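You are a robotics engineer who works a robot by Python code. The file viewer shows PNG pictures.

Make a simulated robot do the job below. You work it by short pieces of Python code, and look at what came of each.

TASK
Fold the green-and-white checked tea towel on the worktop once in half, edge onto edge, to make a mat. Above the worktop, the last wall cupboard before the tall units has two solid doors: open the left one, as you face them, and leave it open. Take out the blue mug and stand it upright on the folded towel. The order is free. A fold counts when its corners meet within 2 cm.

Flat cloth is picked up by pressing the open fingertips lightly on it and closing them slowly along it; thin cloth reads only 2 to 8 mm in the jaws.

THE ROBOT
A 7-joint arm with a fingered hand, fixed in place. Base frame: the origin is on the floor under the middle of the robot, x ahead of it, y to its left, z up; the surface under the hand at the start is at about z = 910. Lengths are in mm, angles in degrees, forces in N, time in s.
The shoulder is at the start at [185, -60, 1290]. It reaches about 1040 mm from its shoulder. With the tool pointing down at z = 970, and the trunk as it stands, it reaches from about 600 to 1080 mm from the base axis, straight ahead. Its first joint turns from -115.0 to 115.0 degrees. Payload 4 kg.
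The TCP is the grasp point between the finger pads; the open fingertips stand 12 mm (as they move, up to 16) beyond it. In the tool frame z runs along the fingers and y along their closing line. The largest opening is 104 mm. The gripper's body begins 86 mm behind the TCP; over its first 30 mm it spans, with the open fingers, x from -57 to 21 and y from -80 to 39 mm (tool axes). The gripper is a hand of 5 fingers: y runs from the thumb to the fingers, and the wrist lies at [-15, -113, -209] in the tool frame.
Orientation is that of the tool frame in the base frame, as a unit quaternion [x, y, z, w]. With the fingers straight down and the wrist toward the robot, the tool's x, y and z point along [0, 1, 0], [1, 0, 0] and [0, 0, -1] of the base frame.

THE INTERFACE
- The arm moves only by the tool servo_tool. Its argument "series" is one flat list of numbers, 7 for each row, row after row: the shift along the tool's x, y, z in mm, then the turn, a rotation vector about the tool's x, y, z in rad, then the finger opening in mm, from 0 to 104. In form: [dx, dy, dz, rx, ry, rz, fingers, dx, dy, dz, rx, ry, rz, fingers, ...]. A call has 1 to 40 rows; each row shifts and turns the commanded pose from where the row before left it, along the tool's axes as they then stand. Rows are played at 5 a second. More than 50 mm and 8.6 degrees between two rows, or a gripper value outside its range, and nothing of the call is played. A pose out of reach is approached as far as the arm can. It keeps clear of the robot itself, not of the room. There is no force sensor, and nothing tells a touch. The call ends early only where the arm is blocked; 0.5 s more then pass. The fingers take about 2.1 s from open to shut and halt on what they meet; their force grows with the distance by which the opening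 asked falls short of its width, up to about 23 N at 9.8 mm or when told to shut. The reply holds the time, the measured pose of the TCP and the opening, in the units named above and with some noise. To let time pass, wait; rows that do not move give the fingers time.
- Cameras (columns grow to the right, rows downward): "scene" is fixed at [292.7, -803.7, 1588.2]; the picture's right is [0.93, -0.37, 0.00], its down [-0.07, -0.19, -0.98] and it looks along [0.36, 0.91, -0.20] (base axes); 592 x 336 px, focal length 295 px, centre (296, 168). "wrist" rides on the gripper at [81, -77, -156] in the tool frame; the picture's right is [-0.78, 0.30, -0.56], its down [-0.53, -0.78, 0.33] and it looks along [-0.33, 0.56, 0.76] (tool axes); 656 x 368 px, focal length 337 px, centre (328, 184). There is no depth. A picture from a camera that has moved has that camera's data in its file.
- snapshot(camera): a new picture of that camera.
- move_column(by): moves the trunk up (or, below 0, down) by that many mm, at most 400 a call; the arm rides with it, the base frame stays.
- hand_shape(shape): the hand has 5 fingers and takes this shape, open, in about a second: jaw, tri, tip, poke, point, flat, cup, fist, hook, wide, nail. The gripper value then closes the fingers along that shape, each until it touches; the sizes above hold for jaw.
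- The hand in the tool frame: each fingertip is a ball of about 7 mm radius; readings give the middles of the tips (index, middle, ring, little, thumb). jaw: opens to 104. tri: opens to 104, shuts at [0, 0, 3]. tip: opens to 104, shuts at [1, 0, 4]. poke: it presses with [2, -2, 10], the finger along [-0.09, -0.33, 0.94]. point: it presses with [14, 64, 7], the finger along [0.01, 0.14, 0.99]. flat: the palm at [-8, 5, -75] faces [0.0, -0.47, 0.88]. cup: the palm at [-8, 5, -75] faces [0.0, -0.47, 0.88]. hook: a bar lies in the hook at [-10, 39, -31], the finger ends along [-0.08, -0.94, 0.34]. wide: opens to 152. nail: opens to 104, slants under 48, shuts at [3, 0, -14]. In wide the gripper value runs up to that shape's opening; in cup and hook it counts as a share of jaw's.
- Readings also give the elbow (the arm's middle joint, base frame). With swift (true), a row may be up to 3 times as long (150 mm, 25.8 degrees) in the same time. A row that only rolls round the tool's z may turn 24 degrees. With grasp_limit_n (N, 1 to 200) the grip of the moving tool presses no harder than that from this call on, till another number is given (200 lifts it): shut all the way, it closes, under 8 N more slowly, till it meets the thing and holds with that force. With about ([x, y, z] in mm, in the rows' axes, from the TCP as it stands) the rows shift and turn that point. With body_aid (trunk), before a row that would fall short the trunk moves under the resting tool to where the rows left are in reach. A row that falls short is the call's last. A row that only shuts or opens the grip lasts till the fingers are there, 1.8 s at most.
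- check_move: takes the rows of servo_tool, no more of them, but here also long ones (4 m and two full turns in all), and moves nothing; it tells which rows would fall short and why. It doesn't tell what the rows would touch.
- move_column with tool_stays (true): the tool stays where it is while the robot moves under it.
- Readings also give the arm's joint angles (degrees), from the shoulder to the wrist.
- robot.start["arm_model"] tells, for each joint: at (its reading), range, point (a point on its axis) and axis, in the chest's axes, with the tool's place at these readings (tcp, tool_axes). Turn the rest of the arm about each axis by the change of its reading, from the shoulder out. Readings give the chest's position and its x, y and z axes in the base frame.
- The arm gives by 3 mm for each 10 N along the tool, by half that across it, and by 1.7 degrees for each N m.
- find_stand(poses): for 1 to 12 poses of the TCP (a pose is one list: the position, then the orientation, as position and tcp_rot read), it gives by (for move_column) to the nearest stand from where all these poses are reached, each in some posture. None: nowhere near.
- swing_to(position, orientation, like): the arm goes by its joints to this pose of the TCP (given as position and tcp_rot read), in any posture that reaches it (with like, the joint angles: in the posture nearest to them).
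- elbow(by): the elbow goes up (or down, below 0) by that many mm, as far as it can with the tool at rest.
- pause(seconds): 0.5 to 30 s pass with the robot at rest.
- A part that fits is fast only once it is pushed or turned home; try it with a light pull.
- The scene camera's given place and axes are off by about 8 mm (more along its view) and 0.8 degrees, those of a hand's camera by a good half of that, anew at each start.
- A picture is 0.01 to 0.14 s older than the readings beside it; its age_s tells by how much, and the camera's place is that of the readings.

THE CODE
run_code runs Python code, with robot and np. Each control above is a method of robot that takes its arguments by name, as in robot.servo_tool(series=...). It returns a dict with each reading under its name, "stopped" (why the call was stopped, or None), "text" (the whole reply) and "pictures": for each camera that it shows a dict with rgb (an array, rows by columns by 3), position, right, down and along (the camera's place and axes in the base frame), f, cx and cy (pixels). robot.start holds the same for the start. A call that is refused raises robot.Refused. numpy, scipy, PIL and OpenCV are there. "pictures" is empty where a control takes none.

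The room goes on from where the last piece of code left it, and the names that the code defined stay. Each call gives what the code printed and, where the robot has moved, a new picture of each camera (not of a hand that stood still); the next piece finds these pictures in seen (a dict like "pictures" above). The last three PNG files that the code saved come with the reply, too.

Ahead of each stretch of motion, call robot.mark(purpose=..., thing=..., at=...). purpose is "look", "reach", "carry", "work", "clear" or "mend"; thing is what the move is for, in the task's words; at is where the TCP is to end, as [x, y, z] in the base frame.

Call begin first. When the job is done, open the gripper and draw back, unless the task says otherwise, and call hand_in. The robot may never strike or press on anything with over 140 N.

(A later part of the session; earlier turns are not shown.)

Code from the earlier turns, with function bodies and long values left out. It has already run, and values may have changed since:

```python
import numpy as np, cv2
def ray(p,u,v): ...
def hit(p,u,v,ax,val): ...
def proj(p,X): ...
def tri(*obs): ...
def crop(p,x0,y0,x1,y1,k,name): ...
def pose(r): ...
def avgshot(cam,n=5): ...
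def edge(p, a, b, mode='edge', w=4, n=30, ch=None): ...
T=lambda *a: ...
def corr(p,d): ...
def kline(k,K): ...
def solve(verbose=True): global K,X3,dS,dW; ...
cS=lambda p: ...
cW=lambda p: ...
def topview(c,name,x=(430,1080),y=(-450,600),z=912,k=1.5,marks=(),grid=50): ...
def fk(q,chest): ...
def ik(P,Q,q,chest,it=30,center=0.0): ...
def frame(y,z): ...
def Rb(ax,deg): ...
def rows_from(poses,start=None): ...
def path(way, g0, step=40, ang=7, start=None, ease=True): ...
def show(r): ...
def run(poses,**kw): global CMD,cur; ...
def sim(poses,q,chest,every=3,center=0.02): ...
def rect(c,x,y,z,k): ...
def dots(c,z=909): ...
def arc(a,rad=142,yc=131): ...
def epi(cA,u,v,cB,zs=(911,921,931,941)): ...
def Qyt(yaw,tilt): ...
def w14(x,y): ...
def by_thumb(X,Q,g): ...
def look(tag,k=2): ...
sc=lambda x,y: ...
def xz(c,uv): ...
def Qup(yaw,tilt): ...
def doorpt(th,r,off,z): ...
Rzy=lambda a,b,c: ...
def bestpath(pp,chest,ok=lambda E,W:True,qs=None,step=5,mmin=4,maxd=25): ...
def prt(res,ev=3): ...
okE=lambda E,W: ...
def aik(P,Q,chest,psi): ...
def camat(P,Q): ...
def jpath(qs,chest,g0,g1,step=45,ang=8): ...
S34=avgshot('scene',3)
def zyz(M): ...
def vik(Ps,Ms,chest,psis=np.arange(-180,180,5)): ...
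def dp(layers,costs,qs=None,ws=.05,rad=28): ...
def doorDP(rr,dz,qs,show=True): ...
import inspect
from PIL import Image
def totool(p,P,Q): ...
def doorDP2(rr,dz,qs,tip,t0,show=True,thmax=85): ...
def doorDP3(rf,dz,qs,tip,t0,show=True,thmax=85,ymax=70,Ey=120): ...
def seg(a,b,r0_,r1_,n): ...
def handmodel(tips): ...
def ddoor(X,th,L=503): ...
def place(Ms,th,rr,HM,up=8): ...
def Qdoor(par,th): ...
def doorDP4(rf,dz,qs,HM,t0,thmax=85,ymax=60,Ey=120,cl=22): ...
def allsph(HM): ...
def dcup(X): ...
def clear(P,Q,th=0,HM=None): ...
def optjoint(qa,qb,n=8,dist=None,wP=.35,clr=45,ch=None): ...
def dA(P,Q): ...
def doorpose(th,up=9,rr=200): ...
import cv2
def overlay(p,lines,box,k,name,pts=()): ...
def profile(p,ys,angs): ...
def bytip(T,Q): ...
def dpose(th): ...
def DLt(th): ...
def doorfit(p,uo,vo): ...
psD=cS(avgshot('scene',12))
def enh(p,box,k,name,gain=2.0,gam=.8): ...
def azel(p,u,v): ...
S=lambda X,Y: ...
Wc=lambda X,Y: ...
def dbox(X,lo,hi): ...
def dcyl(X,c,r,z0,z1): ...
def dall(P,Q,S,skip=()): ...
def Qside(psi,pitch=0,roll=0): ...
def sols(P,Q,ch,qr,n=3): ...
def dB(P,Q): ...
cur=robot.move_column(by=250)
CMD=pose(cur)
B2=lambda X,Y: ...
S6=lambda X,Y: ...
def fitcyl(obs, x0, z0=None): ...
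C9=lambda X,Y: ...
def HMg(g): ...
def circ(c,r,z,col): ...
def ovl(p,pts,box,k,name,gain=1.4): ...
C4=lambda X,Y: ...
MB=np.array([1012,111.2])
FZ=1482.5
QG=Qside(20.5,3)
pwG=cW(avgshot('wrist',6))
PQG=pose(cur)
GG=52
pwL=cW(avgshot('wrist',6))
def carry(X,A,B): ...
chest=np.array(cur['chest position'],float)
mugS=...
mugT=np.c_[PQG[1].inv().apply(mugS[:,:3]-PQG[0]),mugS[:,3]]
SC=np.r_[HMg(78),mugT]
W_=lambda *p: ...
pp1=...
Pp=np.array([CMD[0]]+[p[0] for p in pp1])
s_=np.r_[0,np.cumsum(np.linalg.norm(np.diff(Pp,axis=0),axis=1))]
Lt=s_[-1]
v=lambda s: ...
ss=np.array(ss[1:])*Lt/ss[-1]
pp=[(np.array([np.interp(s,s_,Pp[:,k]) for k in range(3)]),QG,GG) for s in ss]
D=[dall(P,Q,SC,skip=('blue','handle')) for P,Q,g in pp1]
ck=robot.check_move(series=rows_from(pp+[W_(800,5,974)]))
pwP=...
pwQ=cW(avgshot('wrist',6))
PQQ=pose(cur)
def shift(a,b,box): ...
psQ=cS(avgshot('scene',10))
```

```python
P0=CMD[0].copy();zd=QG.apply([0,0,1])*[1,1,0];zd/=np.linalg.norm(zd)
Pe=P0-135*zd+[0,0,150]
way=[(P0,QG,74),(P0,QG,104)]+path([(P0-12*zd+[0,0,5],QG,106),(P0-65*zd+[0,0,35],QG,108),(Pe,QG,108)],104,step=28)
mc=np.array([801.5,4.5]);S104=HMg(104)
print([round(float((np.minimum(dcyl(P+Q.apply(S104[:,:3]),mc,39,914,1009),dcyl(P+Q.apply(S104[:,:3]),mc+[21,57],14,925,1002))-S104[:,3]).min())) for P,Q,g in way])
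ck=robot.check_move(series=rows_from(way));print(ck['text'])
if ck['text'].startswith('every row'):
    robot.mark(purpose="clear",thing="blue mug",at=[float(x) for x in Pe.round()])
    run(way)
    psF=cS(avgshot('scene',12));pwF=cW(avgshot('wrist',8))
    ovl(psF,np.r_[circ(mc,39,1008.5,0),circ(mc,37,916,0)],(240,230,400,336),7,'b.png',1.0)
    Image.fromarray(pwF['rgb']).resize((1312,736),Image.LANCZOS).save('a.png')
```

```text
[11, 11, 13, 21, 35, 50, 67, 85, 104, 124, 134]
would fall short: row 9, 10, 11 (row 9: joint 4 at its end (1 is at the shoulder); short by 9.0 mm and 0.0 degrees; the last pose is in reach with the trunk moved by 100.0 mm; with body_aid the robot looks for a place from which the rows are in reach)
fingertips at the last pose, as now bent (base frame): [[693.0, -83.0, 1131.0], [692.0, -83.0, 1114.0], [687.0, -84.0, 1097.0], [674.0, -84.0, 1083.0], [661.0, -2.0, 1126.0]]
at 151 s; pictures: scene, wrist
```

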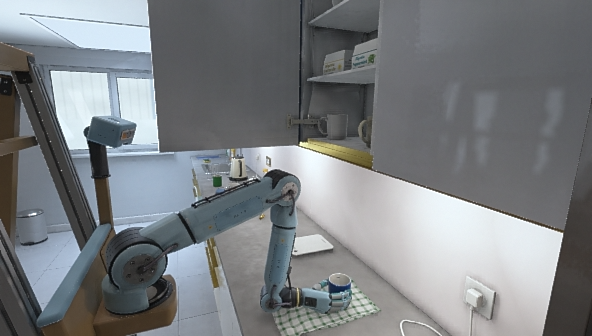

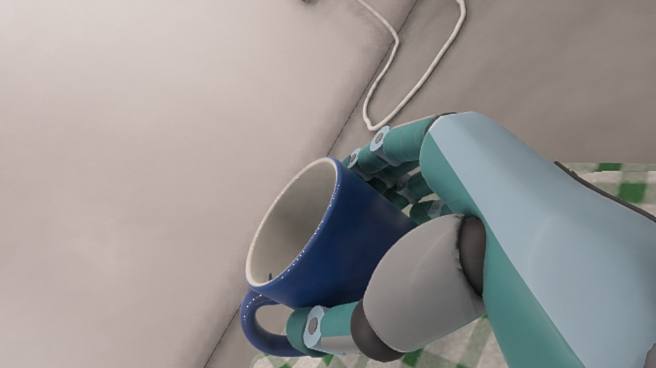

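```python
Pe=np.array([722,25,1140.]);Qe=Qside(10,12)
way=[(P0,QG,74),(P0,QG,104)]+path([(P0-12*zd+[0,0,5],QG,106),(P0-58*zd+[0,0,40],QG,108),(Pe,Qe,108)],104,step=28)
cl=[round(float((np.minimum(dcyl(P+Q.apply(S104[:,:3]),mc,39,914,1009),dcyl(P+Q.apply(S104[:,:3]),mc+[21,57],14,925,1002))-S104[:,3]).min())) for P,Q,g in way];print(cl)
ck=robot.check_move(series=rows_from(way));print(ck['text'])
if ck['text'].startswith('every row') and min(cl)>=9:
    robot.mark(purpose="clear",thing="blue mug",at=[float(x) for x in Pe.round()])
    run(way)
    psF=cS(avgshot('scene',12));pwF=cW(avgshot('wrist',8))
    ovl(psF,np.r_[circ(mc,39,1008.5,0),circ(mc,37,916,0)],(240,230,400,336),7,'b.png',1.0)
    Image.fromarray(pwF['rgb']).resize((1312,736),Image.LANCZOS).save('a.png')
```

```text
[11, 11, 13, 21, 33, 40, 50, 62, 78, 96, 105]
every row is in reach
fingertips at the last pose, as now bent (base frame): [[734.0, -18.0, 1145.0], [731.0, -18.0, 1128.0], [723.0, -19.0, 1112.0], [708.0, -17.0, 1100.0], [718.0, 67.0, 1142.0]]
stopped None t 159.1 pos [721.6, 26.3, 1141.7] gap 104.2 
 q [-17.2, 38.7, 11.9, 140.6, 54.7, -84.7, 79.0] elbow [476.9, 35.6, 1545.5] chest [194.4, -0.1, 1240.2] 
 tips [[6.5, 56.8, 2.7], [-11.5, 59.8, 2.9], [-27.6, 61.9, 0.0], [-43.4, 59.3, -21.3], [-0.6, -60.9, 1.3]]
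 err [-0.4  1.3  1.7] [-0.1 -0.   0.1]
at 159 s; pictures: scene, wrist, b.png, a.png
```

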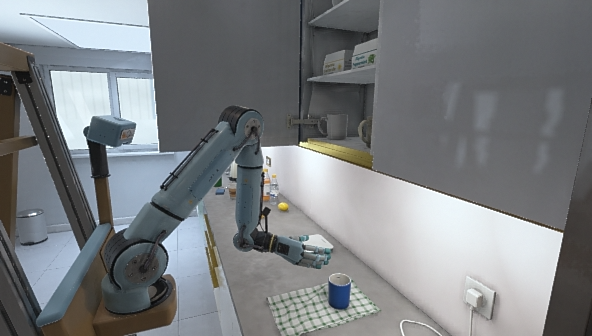

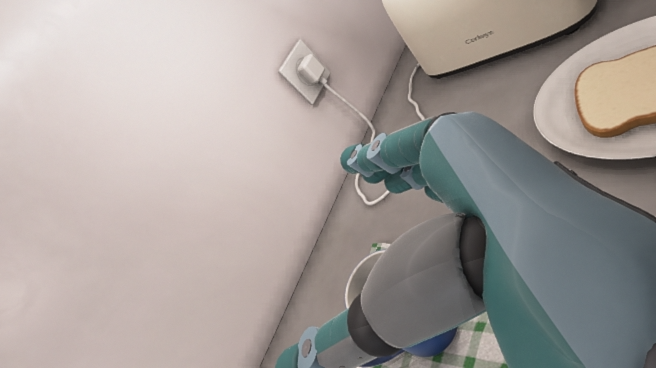

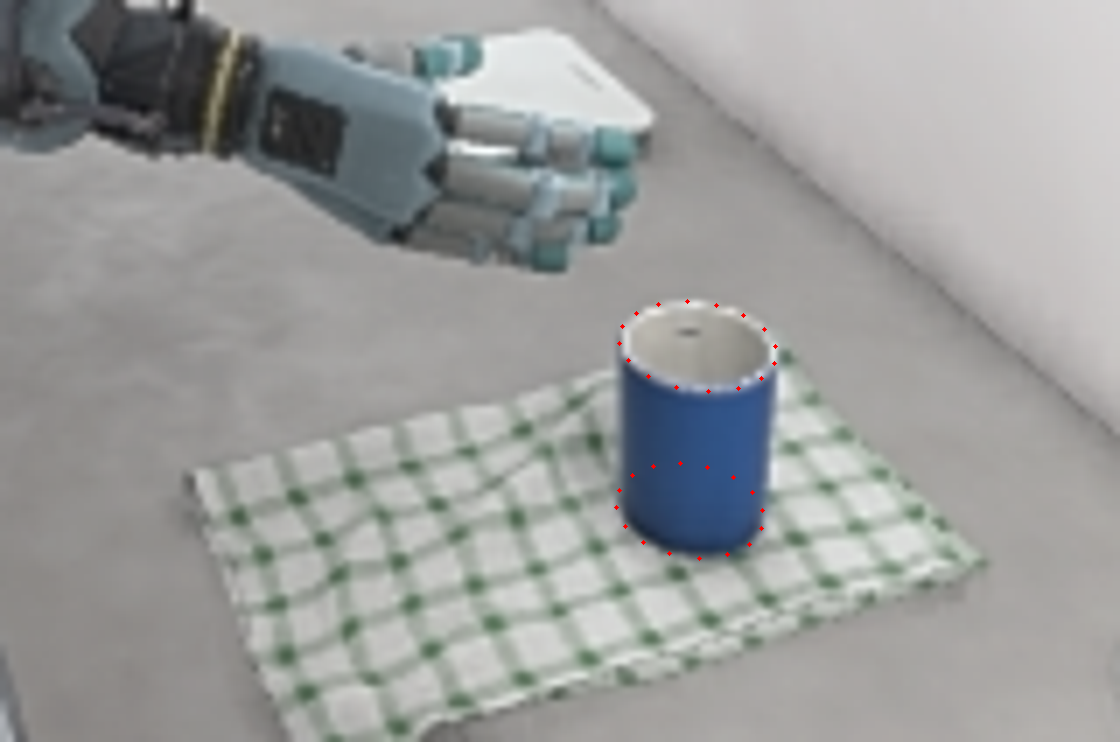

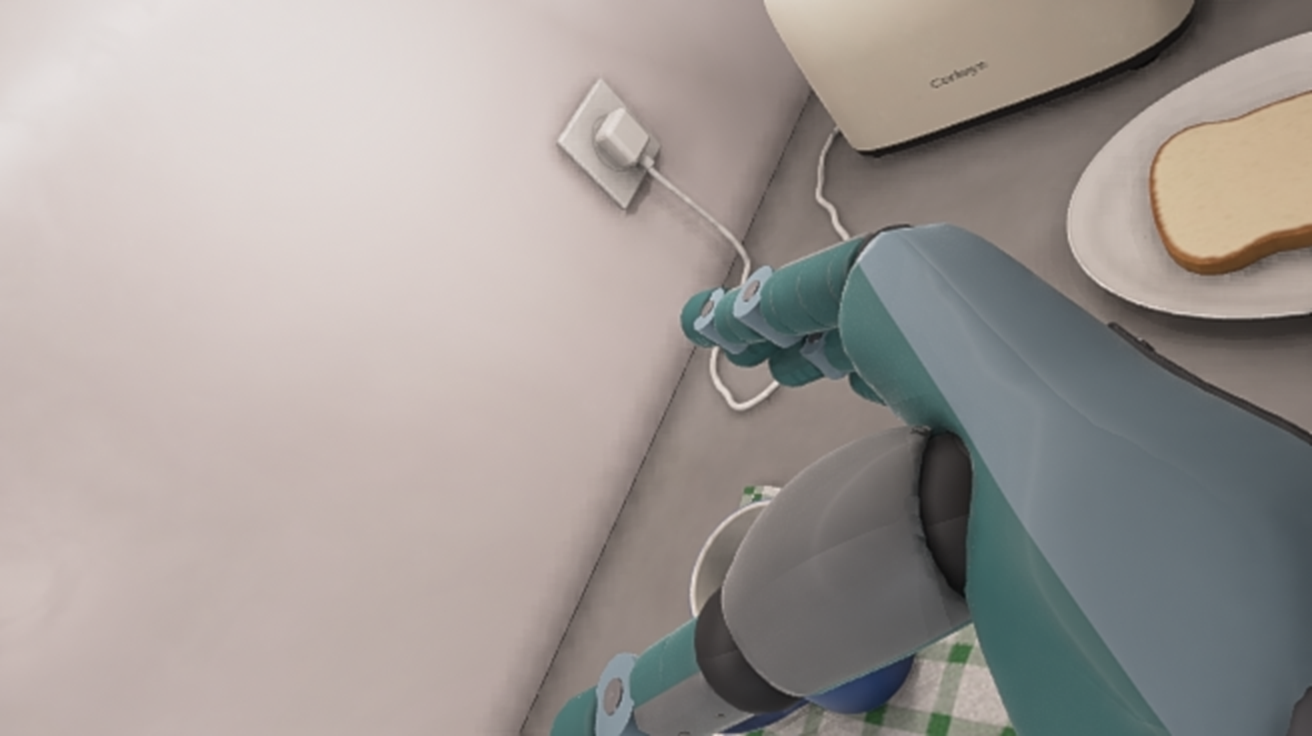

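```python
robot.pause(seconds=3)
psE=cS(avgshot('scene',12))
print('mat near end',shift(psM,psE,(266,305,305,336)),'mat far corner',shift(psM,psE,(356,295,386,322)))
print('mug over time',shift(psF,psE,(324,270,355,312)))
print('door edge',shift(psD,psE,(145,100,175,155)),'white mug',shift(psD,psE,(326,108,352,142)),'beige',shift(psD,psE,(354,112,372,150)))
print('door angle',[(t,proj(psE,doorpt(t,501,9.5,1449.5)).round(1).tolist()) for t in (80,82,84,86)])
topview(psE,'b.png',(540,960),(-140,170),913,3);crop(psE,130,60,420,336,4,'a.png')
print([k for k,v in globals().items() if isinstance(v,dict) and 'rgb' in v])
```

```text
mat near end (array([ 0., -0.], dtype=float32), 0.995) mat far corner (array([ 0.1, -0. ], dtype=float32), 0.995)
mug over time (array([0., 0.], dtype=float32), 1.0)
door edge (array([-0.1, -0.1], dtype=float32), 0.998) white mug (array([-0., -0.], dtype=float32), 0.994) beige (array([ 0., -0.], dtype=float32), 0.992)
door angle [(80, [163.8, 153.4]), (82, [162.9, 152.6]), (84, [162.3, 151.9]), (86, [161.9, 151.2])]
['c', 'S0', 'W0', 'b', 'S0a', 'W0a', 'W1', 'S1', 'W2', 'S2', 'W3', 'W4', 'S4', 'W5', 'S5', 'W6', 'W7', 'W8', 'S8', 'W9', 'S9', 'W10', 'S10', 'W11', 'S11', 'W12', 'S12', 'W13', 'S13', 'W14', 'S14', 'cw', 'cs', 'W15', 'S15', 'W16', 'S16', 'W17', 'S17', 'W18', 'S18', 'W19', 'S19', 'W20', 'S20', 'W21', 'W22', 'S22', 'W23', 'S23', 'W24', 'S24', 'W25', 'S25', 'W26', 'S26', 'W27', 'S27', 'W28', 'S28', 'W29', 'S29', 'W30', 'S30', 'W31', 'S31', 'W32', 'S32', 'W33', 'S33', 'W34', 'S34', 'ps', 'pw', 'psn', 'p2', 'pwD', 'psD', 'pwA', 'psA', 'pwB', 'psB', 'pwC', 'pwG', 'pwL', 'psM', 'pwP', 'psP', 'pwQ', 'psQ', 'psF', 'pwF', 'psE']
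at 162 s; pictures: scene, wrist, b.png, a.png
```

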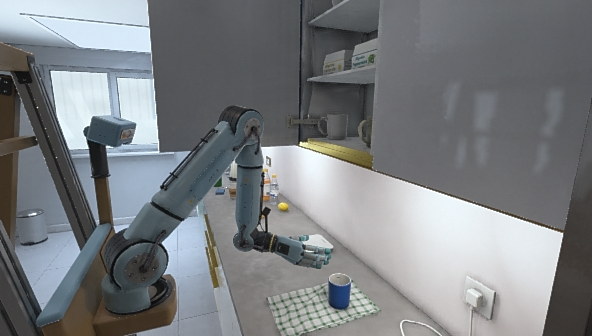

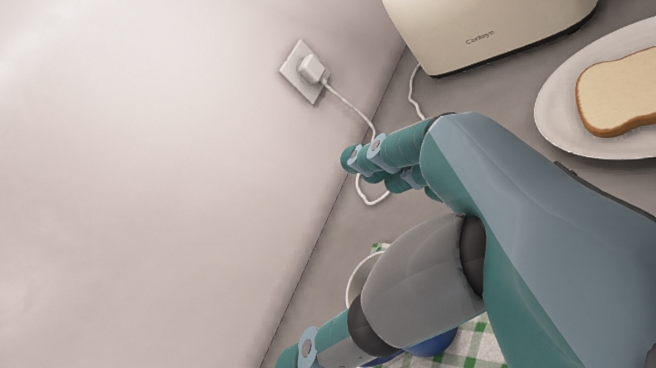

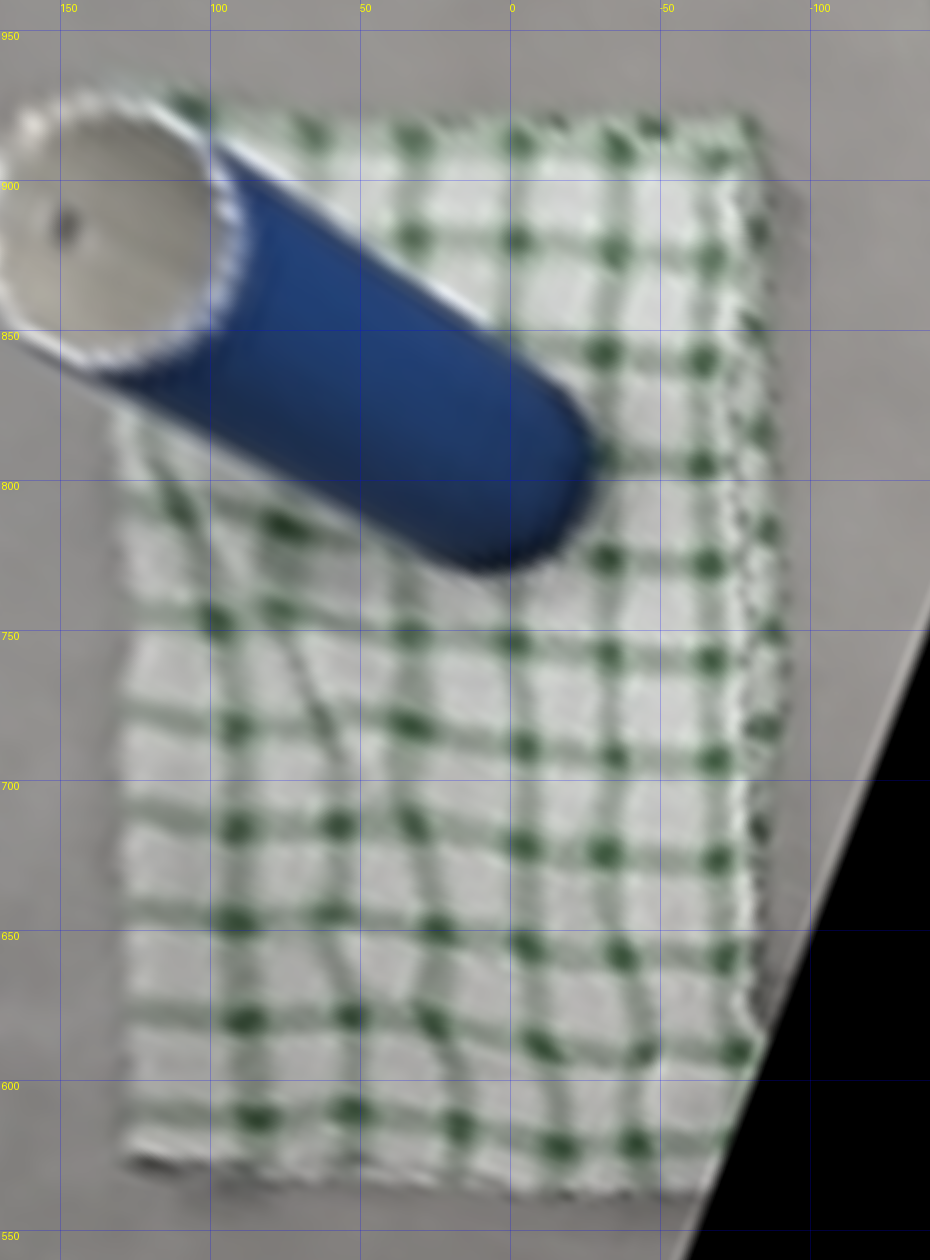

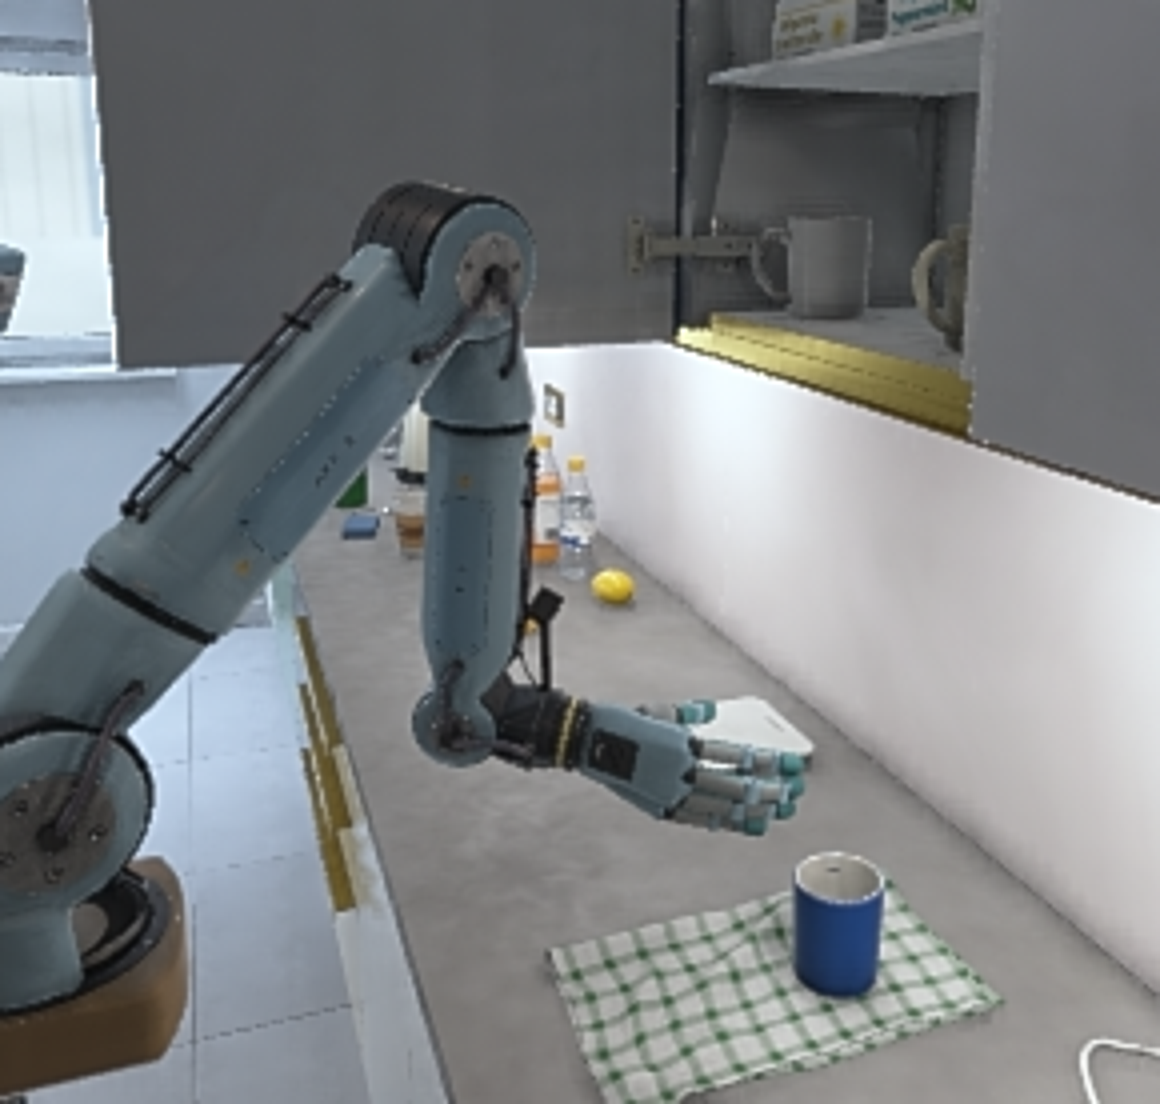

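```python
for n,p in (('S32',S32),('S33',S33),('S34',S34)):
    try: print(n,shift(p,psE,(266,305,305,336)),shift(p,psE,(356,295,386,322)))
    except Exception as e: print(n,'occluded')
```

```text
S32 (array([-0.6, -1.7], dtype=float32), 0.349) (array([-1.6, -0.1], dtype=float32), 0.562)
S33 (array([-0.7, -0.1], dtype=float32), 0.248) (array([ 0., -0.], dtype=float32), 0.992)
S34 (array([ 0., -0.], dtype=float32), 0.995) (array([ 0., -0.], dtype=float32), 0.992)
at 162 s; pictures: none, as the robot has not moved
```

Request:
hand_in()

```text
Handed in.
```

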